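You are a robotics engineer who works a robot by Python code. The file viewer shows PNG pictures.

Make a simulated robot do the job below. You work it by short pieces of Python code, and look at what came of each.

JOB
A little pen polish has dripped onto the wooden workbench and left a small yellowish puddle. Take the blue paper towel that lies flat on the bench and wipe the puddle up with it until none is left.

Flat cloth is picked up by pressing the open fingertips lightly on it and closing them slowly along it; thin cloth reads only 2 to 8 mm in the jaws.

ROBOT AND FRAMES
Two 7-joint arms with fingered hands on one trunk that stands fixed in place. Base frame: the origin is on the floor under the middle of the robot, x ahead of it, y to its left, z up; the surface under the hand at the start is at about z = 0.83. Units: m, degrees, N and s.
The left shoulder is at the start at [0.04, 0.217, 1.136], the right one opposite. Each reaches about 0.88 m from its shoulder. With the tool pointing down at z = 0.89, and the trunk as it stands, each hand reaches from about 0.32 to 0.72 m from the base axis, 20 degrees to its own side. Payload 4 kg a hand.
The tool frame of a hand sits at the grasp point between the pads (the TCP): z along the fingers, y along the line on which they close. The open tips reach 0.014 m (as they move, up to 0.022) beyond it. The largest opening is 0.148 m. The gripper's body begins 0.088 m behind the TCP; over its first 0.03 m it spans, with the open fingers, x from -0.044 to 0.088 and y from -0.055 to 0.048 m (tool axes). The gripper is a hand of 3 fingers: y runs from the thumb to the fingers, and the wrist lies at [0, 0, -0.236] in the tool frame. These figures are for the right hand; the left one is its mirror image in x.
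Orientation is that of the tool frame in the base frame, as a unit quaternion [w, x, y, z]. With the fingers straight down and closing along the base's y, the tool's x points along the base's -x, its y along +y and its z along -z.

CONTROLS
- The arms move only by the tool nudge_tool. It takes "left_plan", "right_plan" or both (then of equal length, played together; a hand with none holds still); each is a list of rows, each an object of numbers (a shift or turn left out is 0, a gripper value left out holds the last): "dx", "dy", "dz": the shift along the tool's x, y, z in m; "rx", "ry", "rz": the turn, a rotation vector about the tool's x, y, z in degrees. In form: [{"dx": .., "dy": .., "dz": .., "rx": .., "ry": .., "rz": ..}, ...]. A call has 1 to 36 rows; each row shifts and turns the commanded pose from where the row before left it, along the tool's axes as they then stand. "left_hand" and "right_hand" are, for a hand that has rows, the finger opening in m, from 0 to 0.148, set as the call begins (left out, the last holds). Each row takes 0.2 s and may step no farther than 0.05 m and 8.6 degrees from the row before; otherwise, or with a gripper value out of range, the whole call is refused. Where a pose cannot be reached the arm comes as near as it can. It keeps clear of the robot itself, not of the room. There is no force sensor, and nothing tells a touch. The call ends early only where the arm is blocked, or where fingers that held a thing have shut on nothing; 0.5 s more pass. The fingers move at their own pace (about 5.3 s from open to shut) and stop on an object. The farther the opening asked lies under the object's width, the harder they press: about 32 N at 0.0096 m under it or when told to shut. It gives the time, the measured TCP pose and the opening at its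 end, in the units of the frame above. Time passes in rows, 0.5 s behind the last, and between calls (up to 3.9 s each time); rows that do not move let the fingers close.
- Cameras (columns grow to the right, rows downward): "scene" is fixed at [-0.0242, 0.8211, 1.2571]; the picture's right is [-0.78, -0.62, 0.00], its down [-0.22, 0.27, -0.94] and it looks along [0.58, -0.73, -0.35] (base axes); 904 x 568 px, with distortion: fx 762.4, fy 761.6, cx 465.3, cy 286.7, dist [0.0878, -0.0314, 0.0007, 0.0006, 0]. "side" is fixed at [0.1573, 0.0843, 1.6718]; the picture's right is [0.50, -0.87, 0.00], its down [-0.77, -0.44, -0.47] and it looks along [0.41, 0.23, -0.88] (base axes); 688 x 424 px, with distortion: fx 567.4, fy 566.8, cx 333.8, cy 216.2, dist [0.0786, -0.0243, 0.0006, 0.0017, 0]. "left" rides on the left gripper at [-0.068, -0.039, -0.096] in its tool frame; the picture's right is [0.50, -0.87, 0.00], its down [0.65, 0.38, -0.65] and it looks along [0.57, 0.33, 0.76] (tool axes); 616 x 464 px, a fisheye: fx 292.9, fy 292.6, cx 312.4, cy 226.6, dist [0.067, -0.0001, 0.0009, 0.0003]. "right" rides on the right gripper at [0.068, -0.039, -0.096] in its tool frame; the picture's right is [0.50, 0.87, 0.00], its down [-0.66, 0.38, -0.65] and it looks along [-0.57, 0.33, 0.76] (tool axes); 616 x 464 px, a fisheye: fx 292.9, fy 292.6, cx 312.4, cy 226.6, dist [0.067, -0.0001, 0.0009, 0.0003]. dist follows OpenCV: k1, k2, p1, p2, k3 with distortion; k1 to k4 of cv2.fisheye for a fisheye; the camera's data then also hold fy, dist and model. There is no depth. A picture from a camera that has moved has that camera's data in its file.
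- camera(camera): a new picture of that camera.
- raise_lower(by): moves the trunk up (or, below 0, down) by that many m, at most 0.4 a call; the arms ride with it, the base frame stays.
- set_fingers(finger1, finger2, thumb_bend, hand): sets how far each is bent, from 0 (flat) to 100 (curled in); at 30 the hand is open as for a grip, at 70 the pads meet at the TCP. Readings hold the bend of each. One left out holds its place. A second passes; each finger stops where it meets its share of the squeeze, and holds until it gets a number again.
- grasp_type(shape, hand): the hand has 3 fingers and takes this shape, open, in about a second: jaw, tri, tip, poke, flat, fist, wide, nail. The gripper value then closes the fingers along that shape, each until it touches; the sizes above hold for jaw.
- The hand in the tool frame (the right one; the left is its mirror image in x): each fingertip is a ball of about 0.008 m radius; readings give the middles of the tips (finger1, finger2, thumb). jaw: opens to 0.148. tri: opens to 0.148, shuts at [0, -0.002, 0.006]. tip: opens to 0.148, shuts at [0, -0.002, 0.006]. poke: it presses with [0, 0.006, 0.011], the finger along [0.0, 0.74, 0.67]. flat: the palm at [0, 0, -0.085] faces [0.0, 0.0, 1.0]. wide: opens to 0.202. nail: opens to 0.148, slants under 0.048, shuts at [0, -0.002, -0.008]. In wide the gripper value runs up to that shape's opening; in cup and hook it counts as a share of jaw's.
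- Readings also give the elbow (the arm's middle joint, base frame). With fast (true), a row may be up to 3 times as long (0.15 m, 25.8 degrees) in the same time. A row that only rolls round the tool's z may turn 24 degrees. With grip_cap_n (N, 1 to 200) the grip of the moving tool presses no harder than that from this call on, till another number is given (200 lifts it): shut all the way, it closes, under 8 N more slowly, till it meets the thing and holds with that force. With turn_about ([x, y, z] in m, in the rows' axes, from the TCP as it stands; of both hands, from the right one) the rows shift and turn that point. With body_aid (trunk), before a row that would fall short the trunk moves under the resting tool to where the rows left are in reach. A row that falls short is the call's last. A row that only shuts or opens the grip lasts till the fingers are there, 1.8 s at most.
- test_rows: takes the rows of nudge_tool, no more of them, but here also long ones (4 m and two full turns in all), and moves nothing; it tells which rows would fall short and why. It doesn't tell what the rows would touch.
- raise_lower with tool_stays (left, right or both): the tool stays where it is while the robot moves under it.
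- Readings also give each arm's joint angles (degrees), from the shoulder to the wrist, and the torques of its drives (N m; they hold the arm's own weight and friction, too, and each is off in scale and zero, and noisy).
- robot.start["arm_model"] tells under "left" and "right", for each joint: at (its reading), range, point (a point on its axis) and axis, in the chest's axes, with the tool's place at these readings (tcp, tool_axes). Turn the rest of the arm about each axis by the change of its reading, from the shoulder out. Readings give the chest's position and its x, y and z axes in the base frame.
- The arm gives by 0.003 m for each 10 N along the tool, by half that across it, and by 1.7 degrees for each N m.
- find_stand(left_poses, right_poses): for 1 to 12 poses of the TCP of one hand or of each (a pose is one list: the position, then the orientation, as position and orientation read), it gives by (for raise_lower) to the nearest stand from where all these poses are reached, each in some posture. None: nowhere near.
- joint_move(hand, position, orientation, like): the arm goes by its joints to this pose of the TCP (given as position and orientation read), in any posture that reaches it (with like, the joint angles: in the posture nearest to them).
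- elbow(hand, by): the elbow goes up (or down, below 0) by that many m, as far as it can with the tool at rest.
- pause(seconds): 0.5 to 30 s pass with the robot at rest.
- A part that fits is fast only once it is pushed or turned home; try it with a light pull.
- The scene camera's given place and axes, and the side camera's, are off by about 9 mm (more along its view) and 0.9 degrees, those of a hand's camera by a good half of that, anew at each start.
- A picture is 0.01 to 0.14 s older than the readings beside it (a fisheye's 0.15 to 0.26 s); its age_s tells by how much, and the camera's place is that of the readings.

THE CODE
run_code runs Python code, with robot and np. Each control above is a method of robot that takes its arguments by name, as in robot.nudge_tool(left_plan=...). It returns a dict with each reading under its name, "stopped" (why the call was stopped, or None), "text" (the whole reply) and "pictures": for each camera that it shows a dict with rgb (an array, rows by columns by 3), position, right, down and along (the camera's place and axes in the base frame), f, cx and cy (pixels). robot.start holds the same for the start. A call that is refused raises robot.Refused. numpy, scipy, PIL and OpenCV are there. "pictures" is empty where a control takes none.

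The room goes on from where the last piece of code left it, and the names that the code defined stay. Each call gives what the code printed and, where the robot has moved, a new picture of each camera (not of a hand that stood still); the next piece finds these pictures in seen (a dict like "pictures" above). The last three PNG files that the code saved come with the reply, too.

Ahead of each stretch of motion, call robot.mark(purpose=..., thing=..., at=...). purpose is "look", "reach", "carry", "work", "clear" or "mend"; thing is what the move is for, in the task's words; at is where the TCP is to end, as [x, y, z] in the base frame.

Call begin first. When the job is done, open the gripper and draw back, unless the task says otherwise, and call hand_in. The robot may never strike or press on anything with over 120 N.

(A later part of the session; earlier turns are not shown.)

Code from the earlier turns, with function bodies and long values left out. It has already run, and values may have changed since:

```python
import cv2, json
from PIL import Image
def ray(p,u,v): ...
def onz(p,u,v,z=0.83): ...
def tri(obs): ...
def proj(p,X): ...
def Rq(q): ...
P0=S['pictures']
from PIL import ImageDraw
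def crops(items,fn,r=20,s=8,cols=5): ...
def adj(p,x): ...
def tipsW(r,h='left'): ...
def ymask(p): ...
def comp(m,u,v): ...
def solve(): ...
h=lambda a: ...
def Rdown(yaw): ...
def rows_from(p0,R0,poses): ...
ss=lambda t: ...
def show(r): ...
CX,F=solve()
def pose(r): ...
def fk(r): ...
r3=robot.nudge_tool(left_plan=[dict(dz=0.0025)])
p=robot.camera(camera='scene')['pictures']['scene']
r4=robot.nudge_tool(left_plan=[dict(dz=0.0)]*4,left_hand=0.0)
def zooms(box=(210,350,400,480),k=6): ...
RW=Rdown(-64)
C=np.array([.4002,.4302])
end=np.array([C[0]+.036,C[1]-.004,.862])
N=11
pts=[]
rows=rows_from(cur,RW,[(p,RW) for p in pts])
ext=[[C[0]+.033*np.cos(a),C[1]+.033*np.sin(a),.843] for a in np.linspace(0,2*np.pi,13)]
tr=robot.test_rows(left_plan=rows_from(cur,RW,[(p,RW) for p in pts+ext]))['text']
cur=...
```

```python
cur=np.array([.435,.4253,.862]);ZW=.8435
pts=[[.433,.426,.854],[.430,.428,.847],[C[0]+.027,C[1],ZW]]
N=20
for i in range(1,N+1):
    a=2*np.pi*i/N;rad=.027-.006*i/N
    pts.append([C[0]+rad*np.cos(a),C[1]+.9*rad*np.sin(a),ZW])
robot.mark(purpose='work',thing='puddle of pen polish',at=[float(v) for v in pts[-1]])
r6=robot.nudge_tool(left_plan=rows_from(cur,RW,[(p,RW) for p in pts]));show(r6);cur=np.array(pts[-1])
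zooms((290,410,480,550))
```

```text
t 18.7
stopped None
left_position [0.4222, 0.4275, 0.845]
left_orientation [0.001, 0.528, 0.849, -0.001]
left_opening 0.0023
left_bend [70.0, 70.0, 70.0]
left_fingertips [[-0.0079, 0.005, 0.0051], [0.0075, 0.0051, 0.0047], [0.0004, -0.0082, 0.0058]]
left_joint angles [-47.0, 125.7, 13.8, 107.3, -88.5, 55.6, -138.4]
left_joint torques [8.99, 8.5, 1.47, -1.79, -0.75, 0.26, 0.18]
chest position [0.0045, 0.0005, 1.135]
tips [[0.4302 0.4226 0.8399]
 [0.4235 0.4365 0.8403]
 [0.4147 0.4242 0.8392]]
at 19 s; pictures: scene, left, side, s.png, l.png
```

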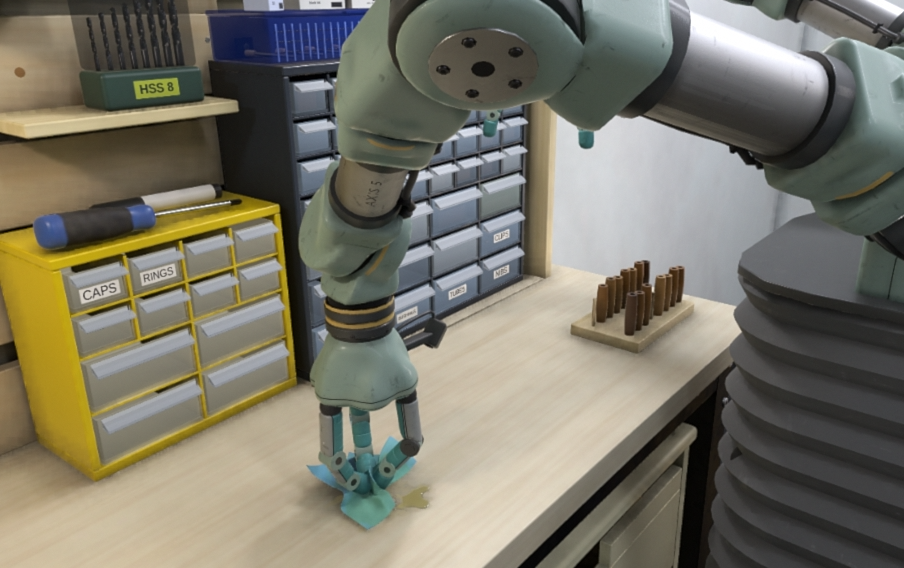

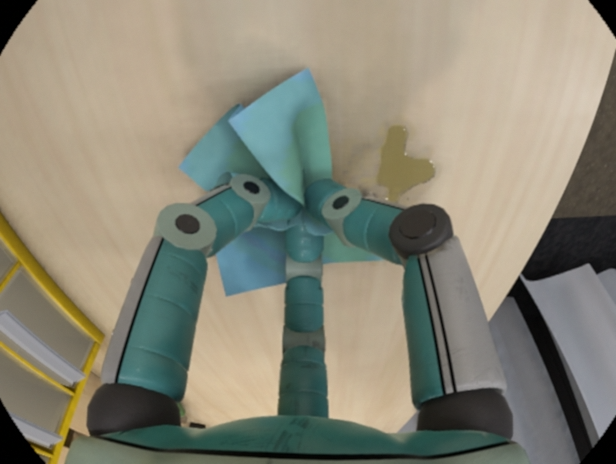

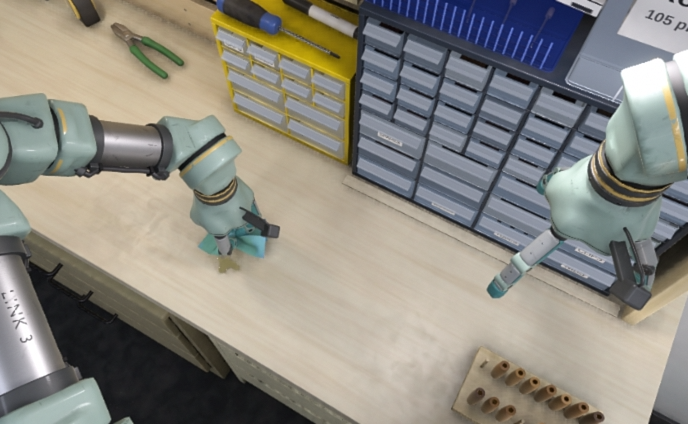

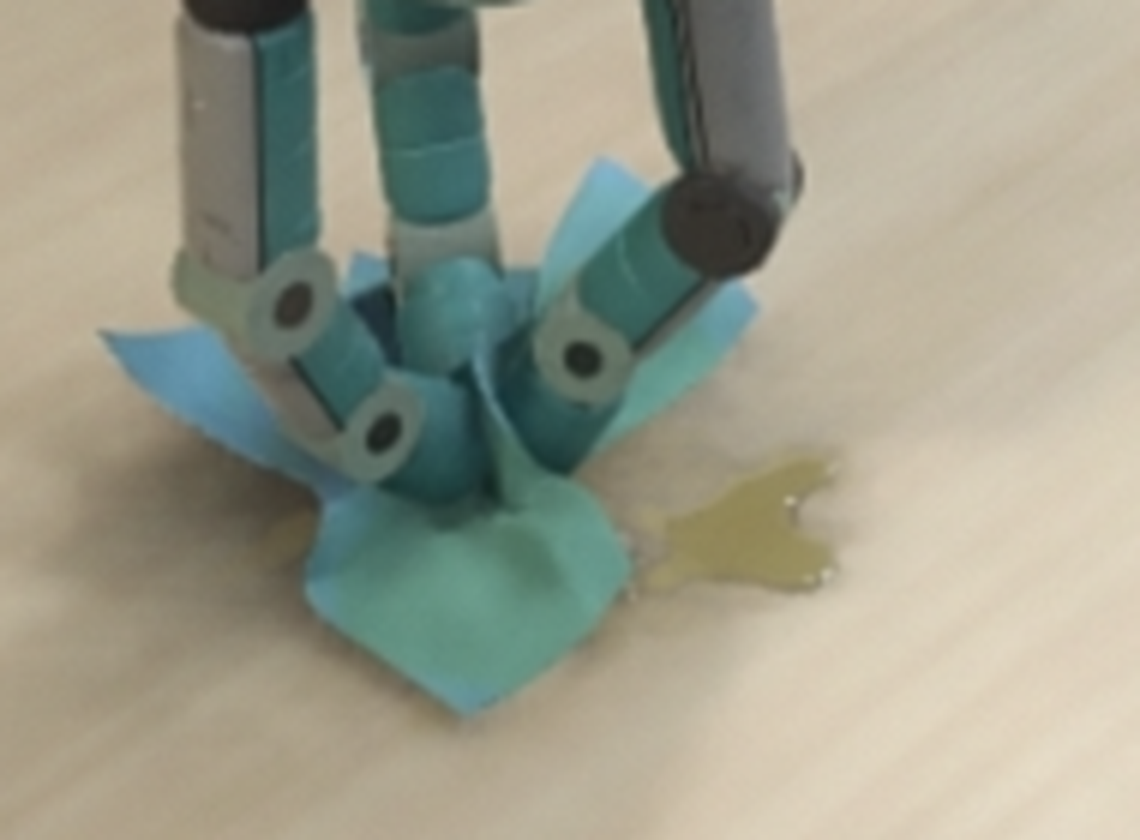

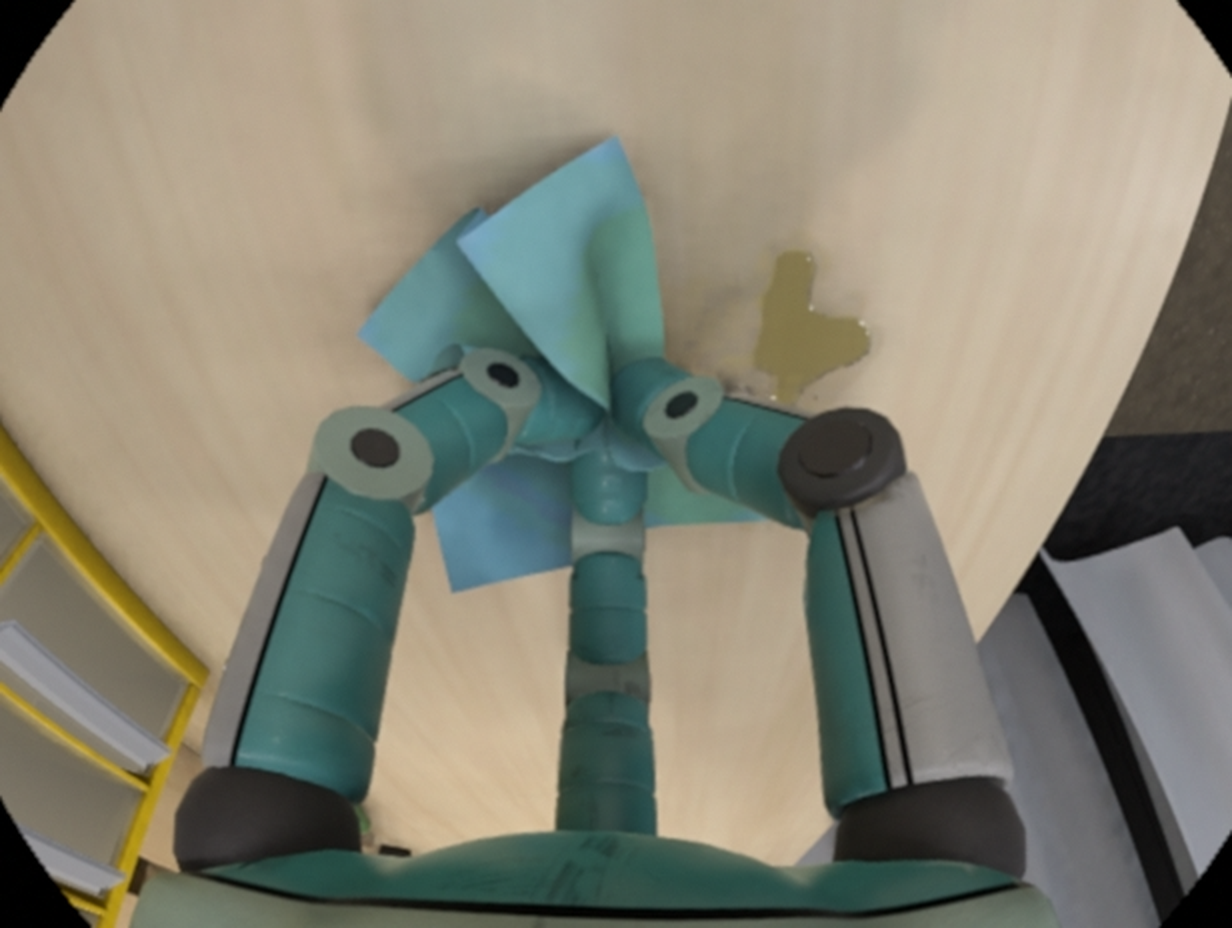

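```python
def avg(cam,n=4):
    ps=[robot.camera(camera=cam)['pictures'][cam] for _ in range(n)]
    p=dict(ps[-1]);p['rgb']=np.mean([q['rgb'] for q in ps],0).round().astype(np.uint8);return p
X1,Y1,HW,RES=.49,.52,.18,.0003
def topdown(p,cam,z=.8305):
    n=int(HW/RES);xs=X1-RES*np.arange(n);ys=Y1-RES*np.arange(n)
    G=np.stack([*np.meshgrid(xs,ys,indexing='ij'),np.full((n,n),z)],-1).reshape(-1,3)
    uv=proj(adj(p,CX[cam]),G).reshape(n,n,2).astype(np.float32)
    return cv2.remap(p['rgb'],uv[...,0],uv[...,1],cv2.INTER_CUBIC)
def grid(a):
    im=Image.fromarray(a);d=ImageDraw.Draw(im)
    for x in np.arange(.32,.49,.02):
        d.text((0,(X1-x)/RES-5),f'{x:.2f}',fill='red')
        for y in np.arange(.36,.51,.02):
            u,v=(Y1-y)/RES,(X1-x)/RES;d.line([u-2,v,u+2,v],fill='red');d.line([u,v-2,u,v+2],fill='red')
    for y in np.arange(.36,.51,.02): d.text(((Y1-y)/RES-10,0),f'{y:.2f}',fill='red')
    return np.array(im)
def maps(n=1):
    Q={c:avg(c,n) for c in ('scene','side','left')}
    Image.fromarray(np.vstack([np.hstack([grid(topdown(P[c],c)) for c in ('scene','side','left')]) for P in (P0,Q)])).save('m.png');return Q
Q=maps()
```

```text
at 23 s; pictures: m.png
```

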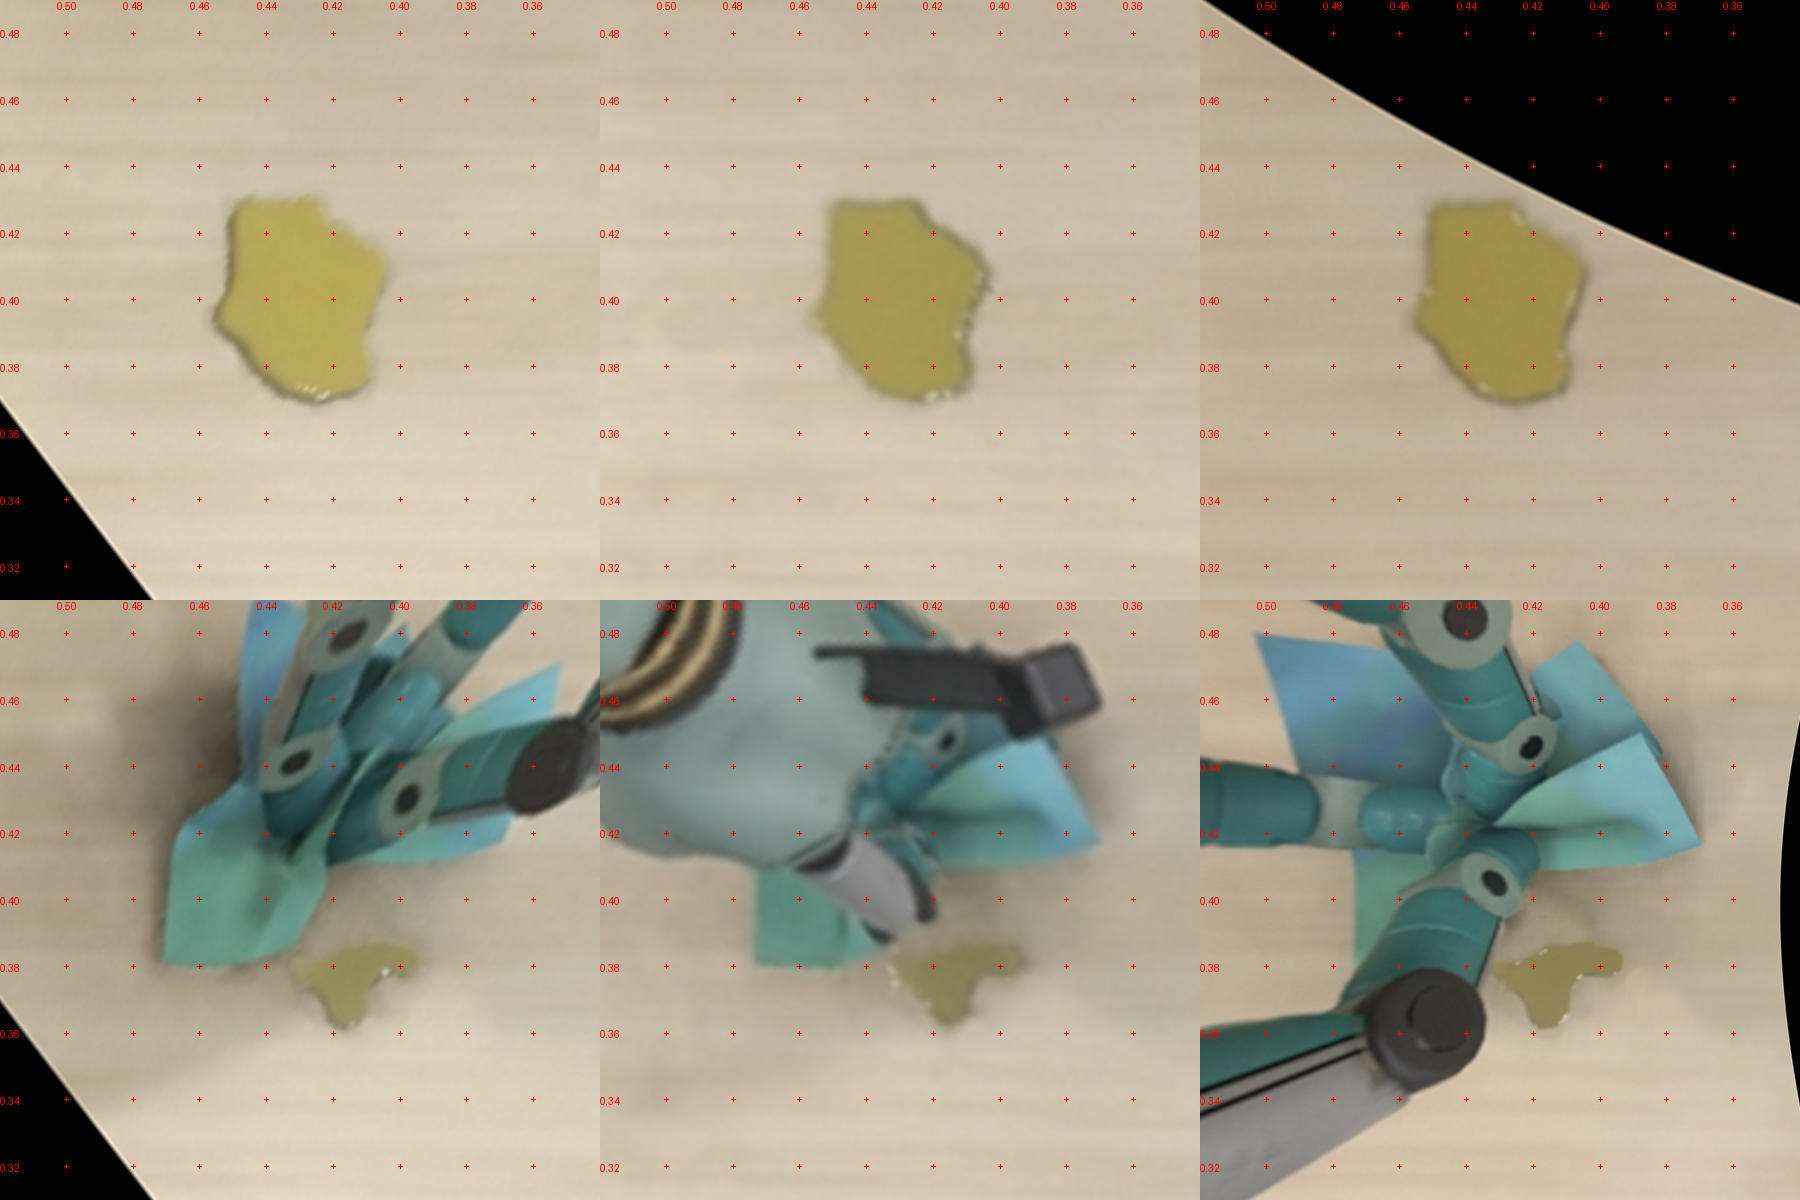

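```python
from scipy.interpolate import CubicSpline
def spline(way,step):
    w=np.array(way,float);s=np.r_[0,np.cumsum(np.linalg.norm(np.diff(w,axis=0),axis=1))]
    f=CubicSpline(s,w,bc_type='natural')(np.linspace(0,s[-1],500));L=np.r_[0,np.cumsum(np.linalg.norm(np.diff(f,axis=0),axis=1))]
    n=min(36,int(np.ceil(L[-1]/step)));t=np.linspace(0,L[-1],n+1)[1:]
    return np.stack([np.interp(t,L,f[:,k]) for k in range(w.shape[1])],1)
def wipe(way,step=.007):
    global cur
    pts=[[x,y,ZW] for x,y in spline([cur[:2]]+way,step)]
    robot.mark(purpose='work',thing='puddle of pen polish',at=[float(v) for v in pts[-1]])
    r=robot.nudge_tool(left_plan=rows_from(cur,RW,[(p,RW) for p in pts]));show(r);cur=np.array(pts[-1]);return r
r7=wipe([(.408,.440),(.385,.441),(.362,.430),(.352,.410),(.360,.395),(.374,.396),(.376,.410),(.366,.416)],.006)
zooms((290,410,480,550));Q=maps()
```

```text
t 28.4
stopped None
left_position [0.37, 0.4148, 0.8441]
left_orientation [0.002, 0.528, 0.849, 0.002]
left_opening 0.0023
left_bend [70.0, 70.0, 70.0]
left_fingertips [[-0.0077, 0.0059, 0.0049], [0.0063, 0.0055, 0.0053], [0.0004, -0.0082, 0.0058]]
left_joint angles [-39.2, 122.6, 6.6, 119.7, -97.7, 54.0, -127.4]
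left_joint torques [7.63, 9.76, 1.49, -0.17, 0.15, 0.95, 0.08]
chest position [0.0049, 0.0009, 1.135]
tips [[0.3787 0.4105 0.8392]
 [0.3722 0.4229 0.8388]
 [0.3625 0.4115 0.8383]]
at 28 s; pictures: scene, left, side, s.png, l.png, m.png
```

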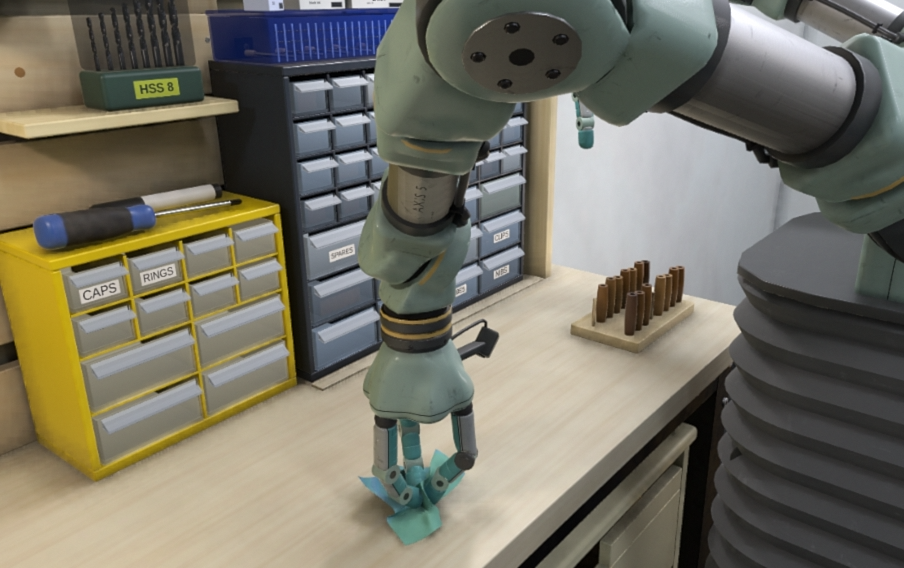

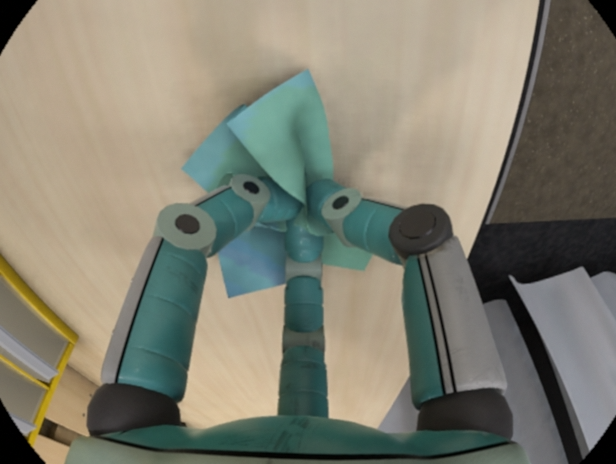

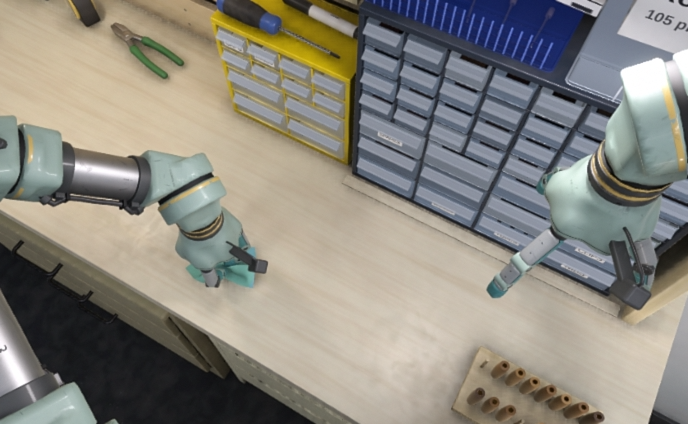

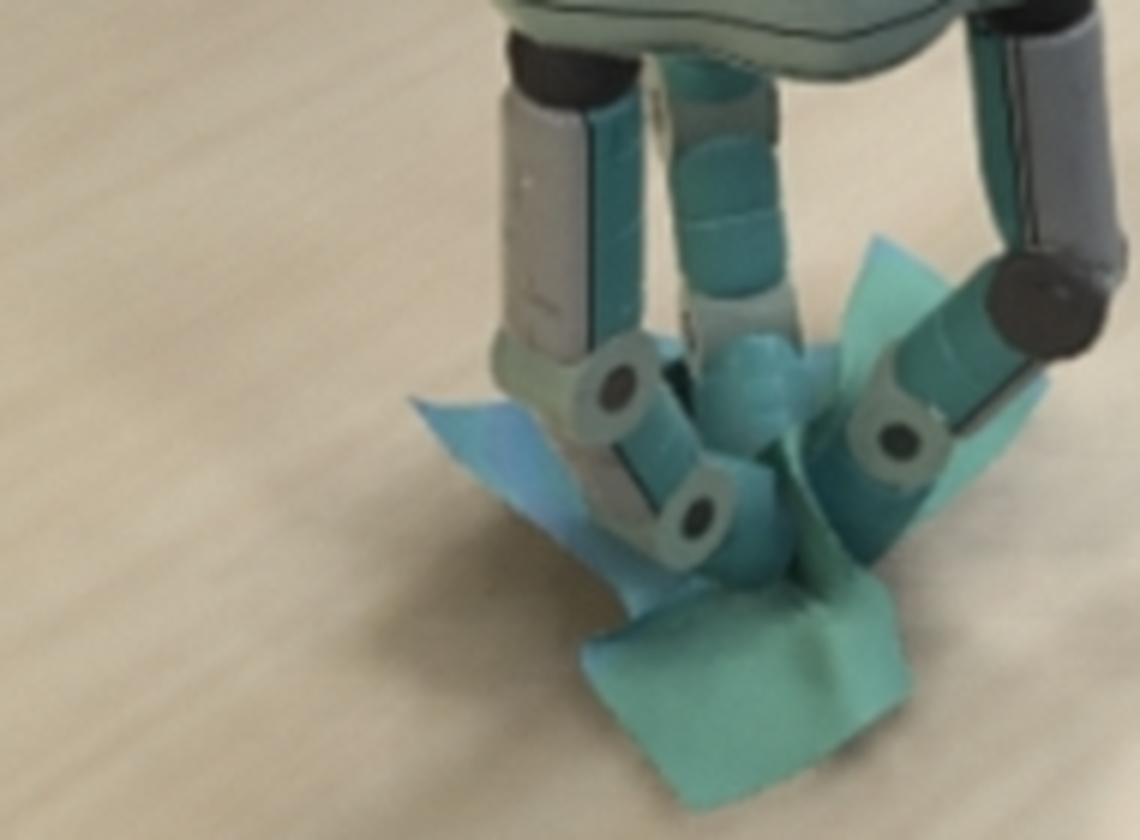

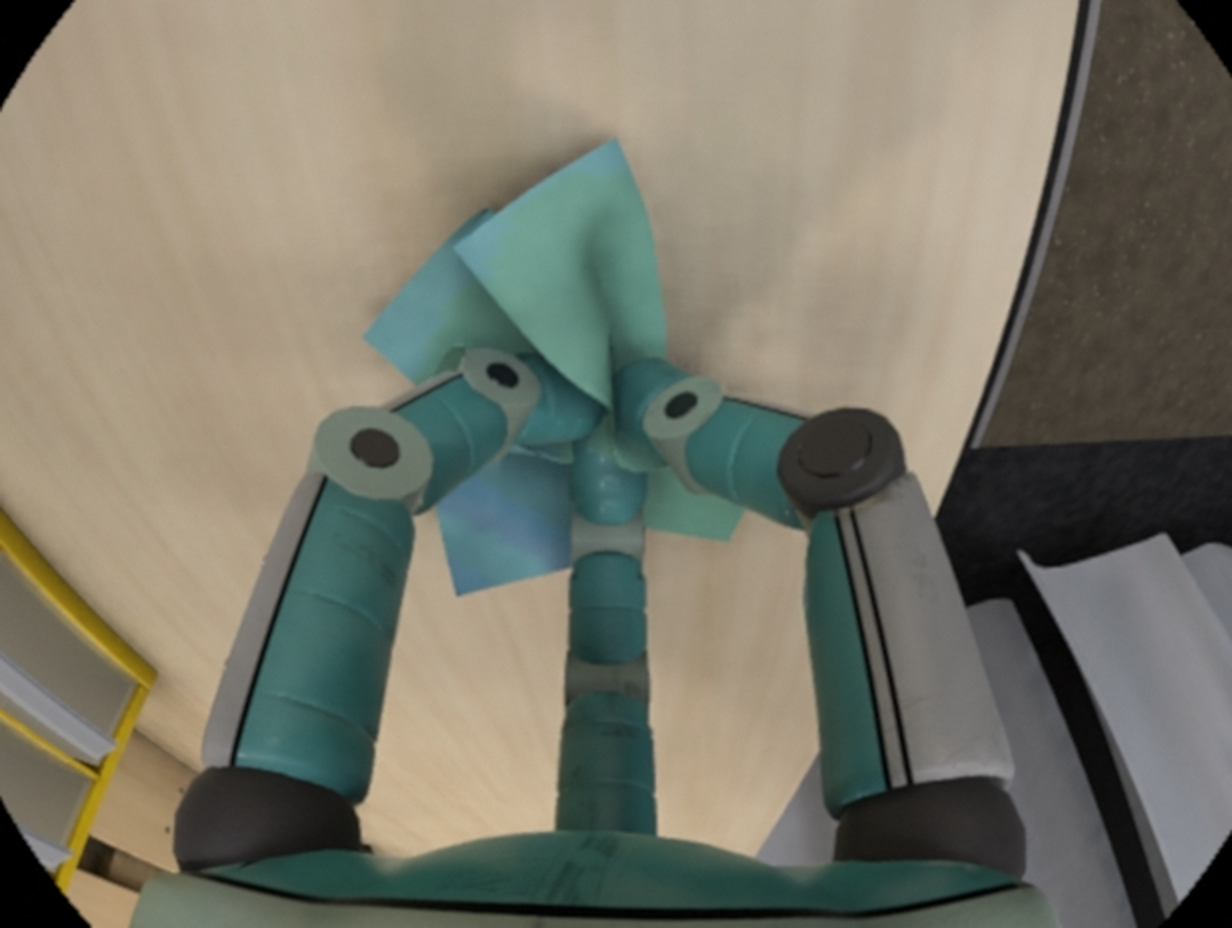

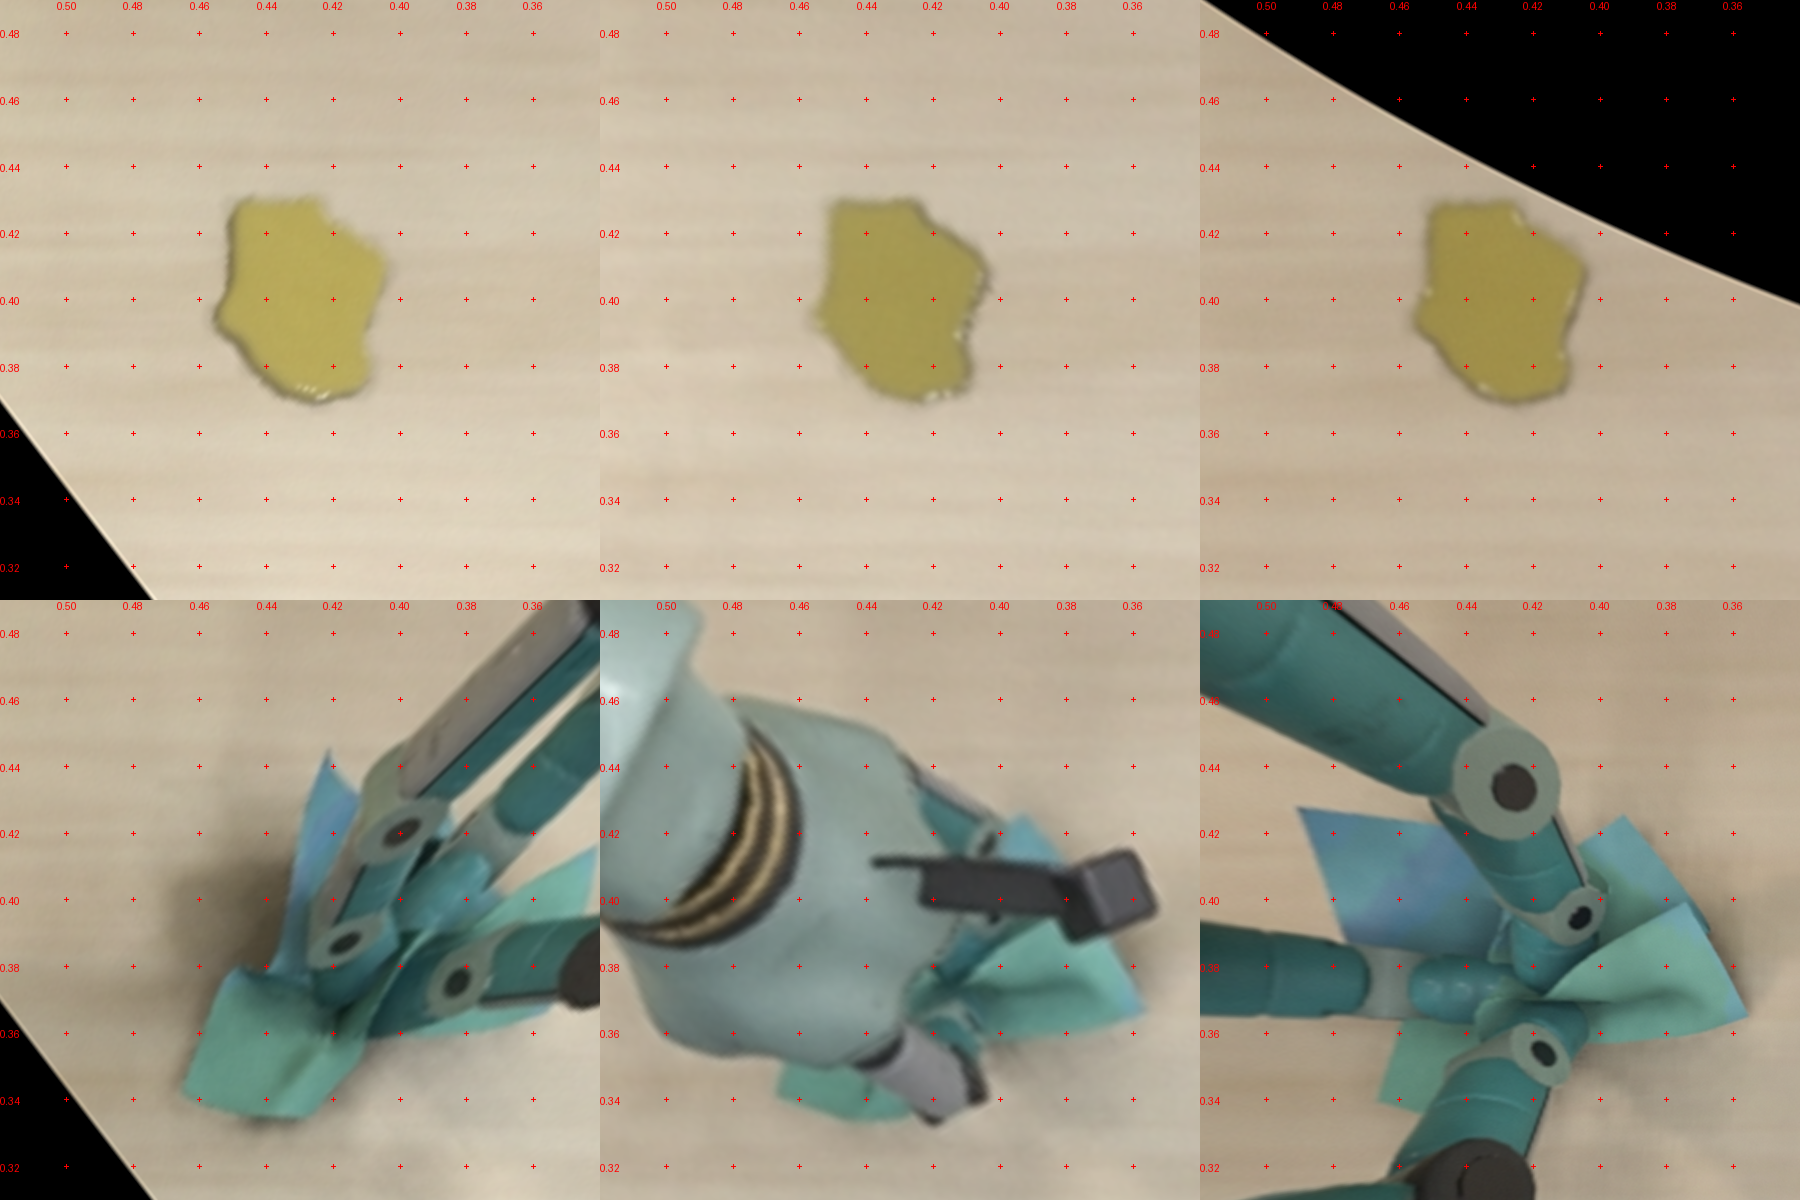

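```python
pts=[[x,y,ZW] for x,y in spline([cur[:2],(.370,.429),(.385,.432),(.398,.421),(.412,.417),(.430,.420)],.006)]
a=np.array(pts[-1]);end=np.array([.525,.385,.865]);N=9
for i in range(1,N+1):
    t=i/N;s=.4*t+.6*ss(t)
    pts.append([*(a[:2]+(end[:2]-a[:2])*s),a[2]+(end[2]-a[2])*ss(t/.45)])
rows=rows_from(cur,RW,[(p,RW) for p in pts])
tr=robot.test_rows(left_plan=rows)['text'];print(tr)
if tr.startswith('every'):
    robot.mark(purpose='work',thing='puddle of pen polish',at=end.tolist())
    r8=robot.nudge_tool(left_plan=rows);show(r8);cur=end.copy()
    zooms((290,420,480,560));Q=maps(4)
```

```text
every row is in reach
left fingertips at the last pose, as now bent (base frame): [[0.535, 0.38, 0.859], [0.528, 0.392, 0.859], [0.519, 0.381, 0.858]]
t 33.5
stopped None
left_position [0.5261, 0.3847, 0.8642]
left_orientation [-0.001, 0.528, 0.849, 0.0]
left_opening 0.0023
left_bend [70.0, 70.0, 70.0]
left_fingertips [[-0.008, 0.0052, 0.0048], [0.0063, 0.0055, 0.0053], [0.0004, -0.0082, 0.0058]]
left_joint angles [-59.0, 139.0, 26.1, 87.7, -75.5, 61.7, -147.9]
left_joint torques [14.84, 6.25, 3.73, -1.86, 0.1, 0.01, 0.17]
chest position [0.0051, 0.0018, 1.1338]
tips [[0.5343 0.3798 0.8594]
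 [0.5282 0.3928 0.8589]
 [0.5186 0.3814 0.8584]]
at 34 s; pictures: scene, left, side, s.png, l.png, m.png
```

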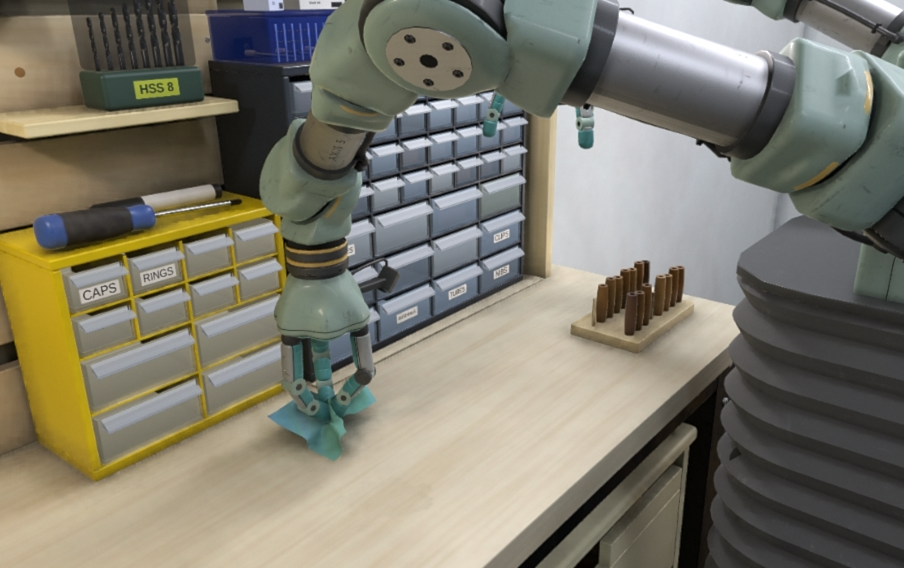

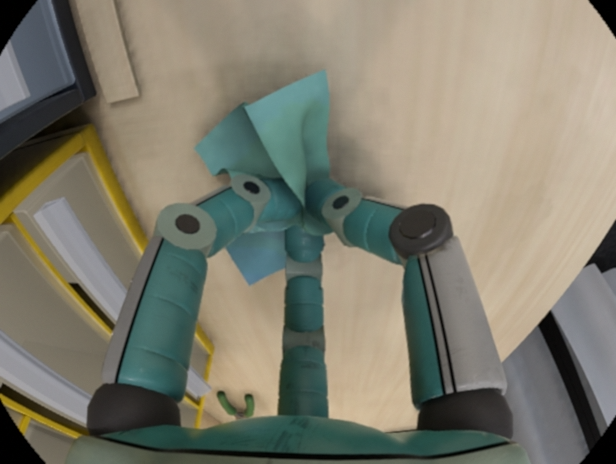

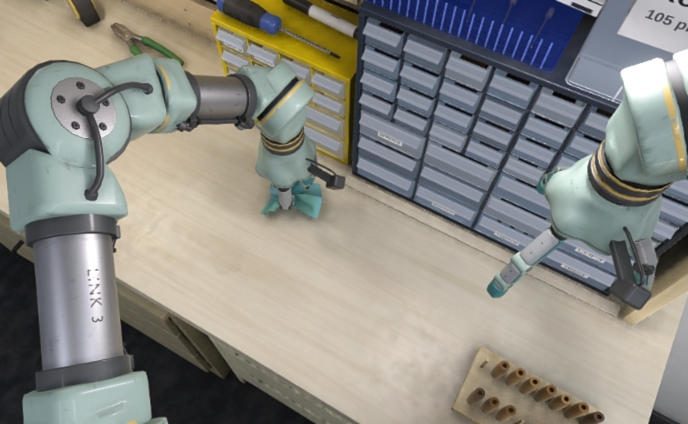

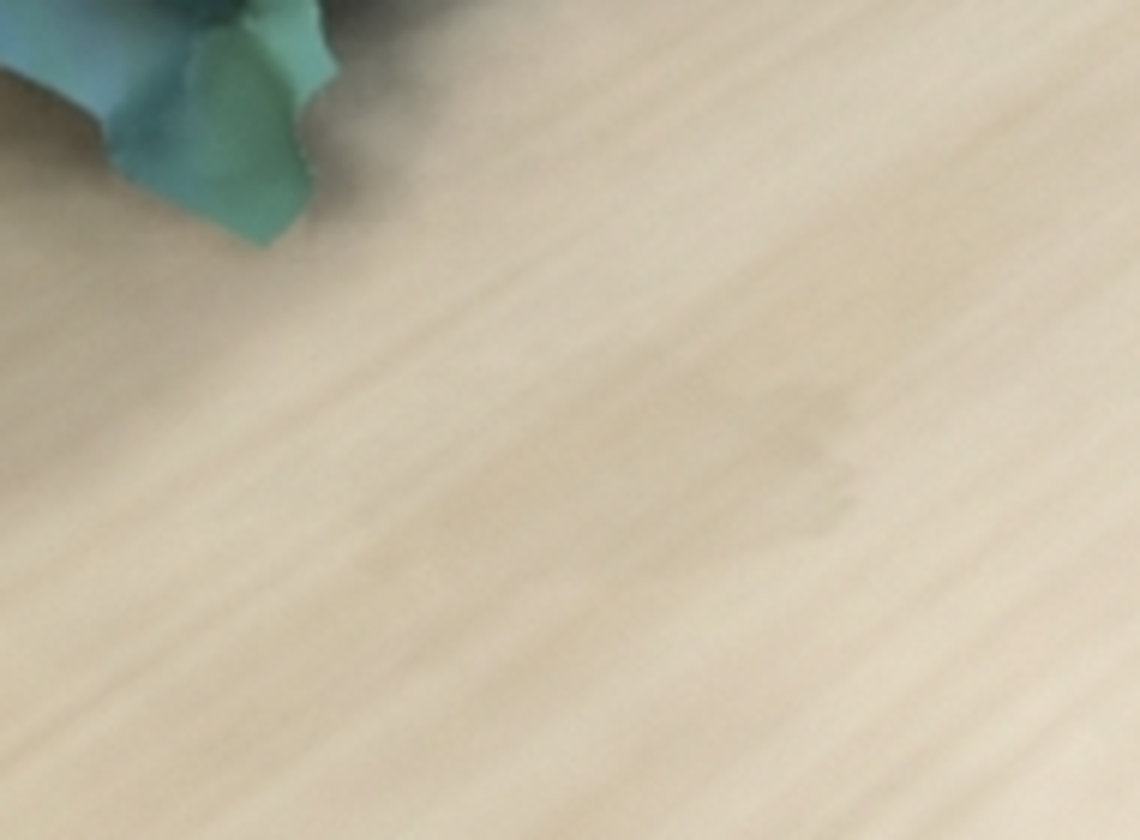

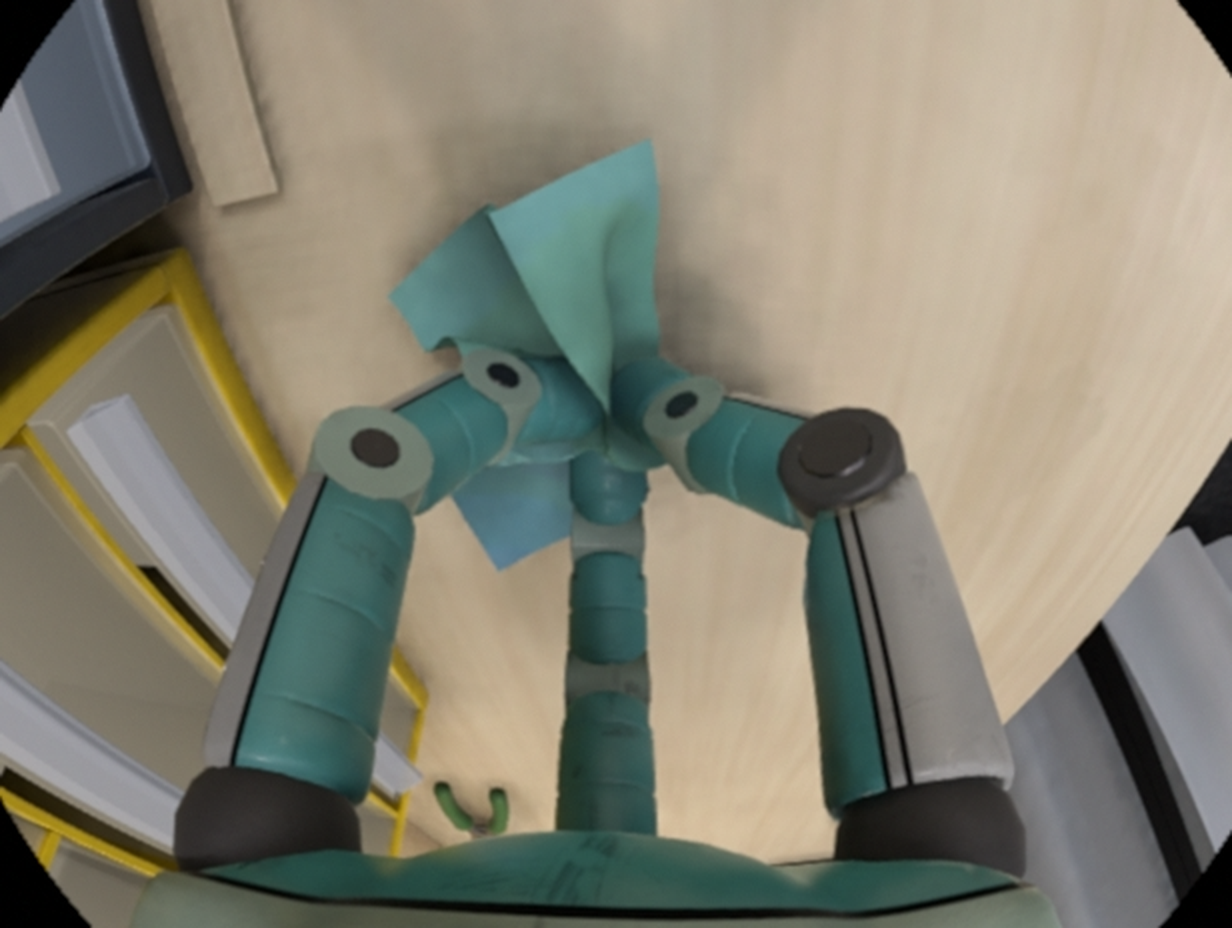

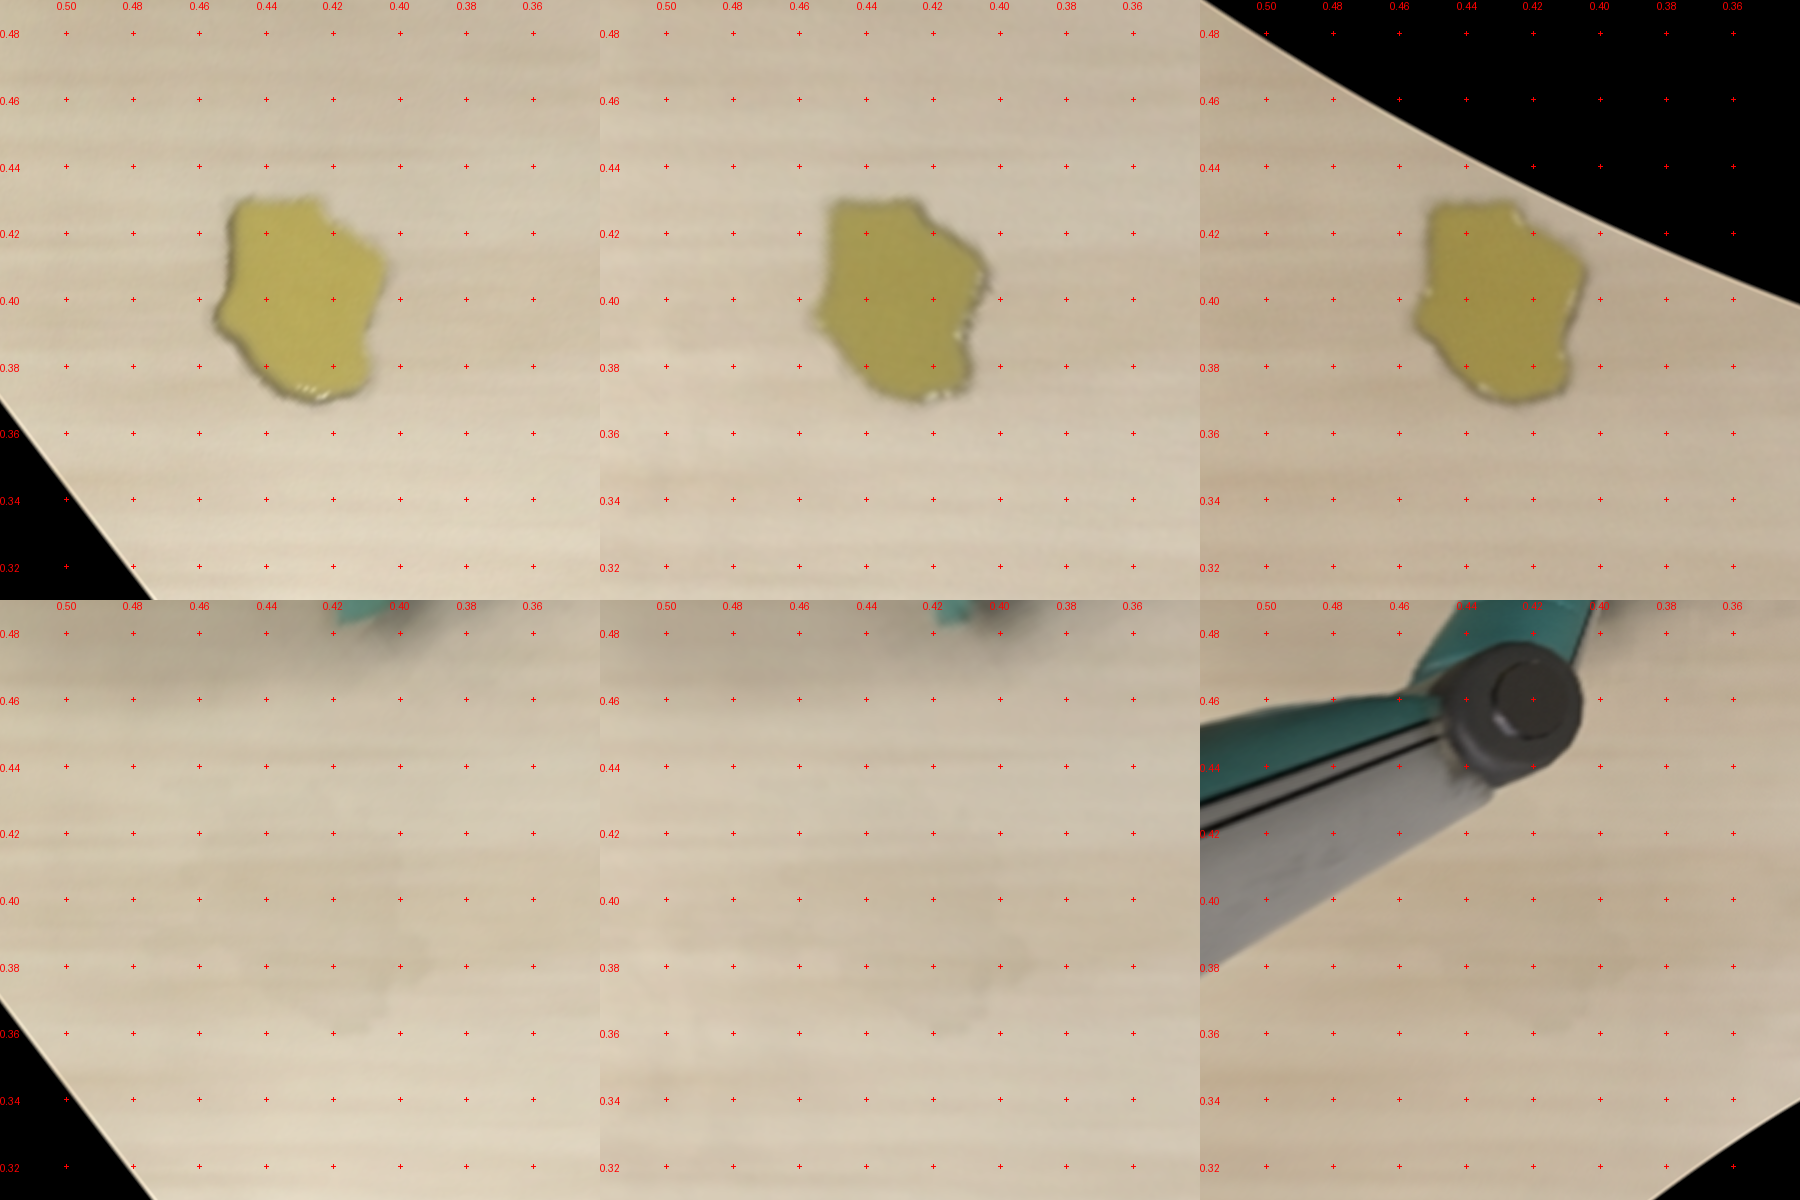

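```python
def ratio(Q,fn='d.png'):
    out=[]
    for c in ('scene','side'):
        a=cv2.GaussianBlur(topdown(P0[c],c).astype(np.float32),(0,0),3)+1;b=cv2.GaussianBlur(topdown(Q[c],c).astype(np.float32),(0,0),3)+1
        r=b/a;r/=np.median(r[200:520,430:580].reshape(-1,3),0)
        lum=r.mean(2);yel=r[...,2]/r[...,:2].mean(2)
        out.append(np.hstack([grid(np.repeat(np.clip(128+(m-1)*1600,0,255).astype(np.uint8)[...,None],3,2)) for m in (lum,yel)]+[grid(np.clip((b-np.median(b.reshape(-1,3),0))*6+128,0,255).astype(np.uint8))]))
        for x,y in [(.382,.399),(.364,.413),(.392,.403),(.39,.465),(.35,.41),(.382,.38),(.44,.43)]:
            i,j=int((X1-x)/RES),int((Y1-y)/RES);print(c,(x,y),r[i-5:i+5,j-5:j+5].mean((0,1)))
    Image.fromarray(np.vstack(out)).save(fn)
ratio(Q,'d1.png')
Q2=maps(6);ratio(Q2,'d2.png')
```

```text
scene (0.382, 0.399) [0.9795 0.9762 0.9709]
scene (0.364, 0.413) [0.9692 0.9643 0.9616]
scene (0.392, 0.403) [0.9841 0.9822 0.9818]
scene (0.39, 0.465) [0.9885 0.9834 0.981 ]
scene (0.35, 0.41) [0.9971 0.9969 0.9961]
scene (0.382, 0.38) [0.9983 0.9963 0.9986]
scene (0.44, 0.43) [1.0094 1.0144 1.0171]
side (0.382, 0.399) [0.9812 0.9788 0.9712]
side (0.364, 0.413) [0.9724 0.973  0.9626]
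side (0.392, 0.403) [0.9957 0.9927 0.9947]
side (0.39, 0.465) [0.9872 0.9837 0.9813]
side (0.35, 0.41) [0.9999 0.995  0.9936]
side (0.382, 0.38) [1.0026 0.9988 1.0018]
side (0.44, 0.43) [1.0118 1.0127 1.013 ]
scene (0.382, 0.399) [0.9789 0.9761 0.9706]
scene (0.364, 0.413) [0.9701 0.9657 0.961 ]
scene (0.392, 0.403) [0.9846 0.9834 0.9839]
scene (0.39, 0.465) [0.9881 0.9837 0.9799]
scene (0.35, 0.41) [0.9977 0.998  0.9967]
scene (0.382, 0.38) [0.9983 0.9981 0.9972]
scene (0.44, 0.43) [1.0116 1.014  1.0184]
side (0.382, 0.399) [0.9826 0.9788 0.9727]
side (0.364, 0.413) [0.9708 0.9706 0.9615]
side (0.392, 0.403) [0.9956 0.9918 0.9933]
side (0.39, 0.465) [0.9865 0.9818 0.9824]
side (0.35, 0.41) [1.0008 0.9972 0.9945]
side (0.382, 0.38) [1.0006 0.9955 0.9982]
side (0.44, 0.43) [1.0105 1.0144 1.0126]
at 34 s; pictures: d1.png, m.png, d2.png
```

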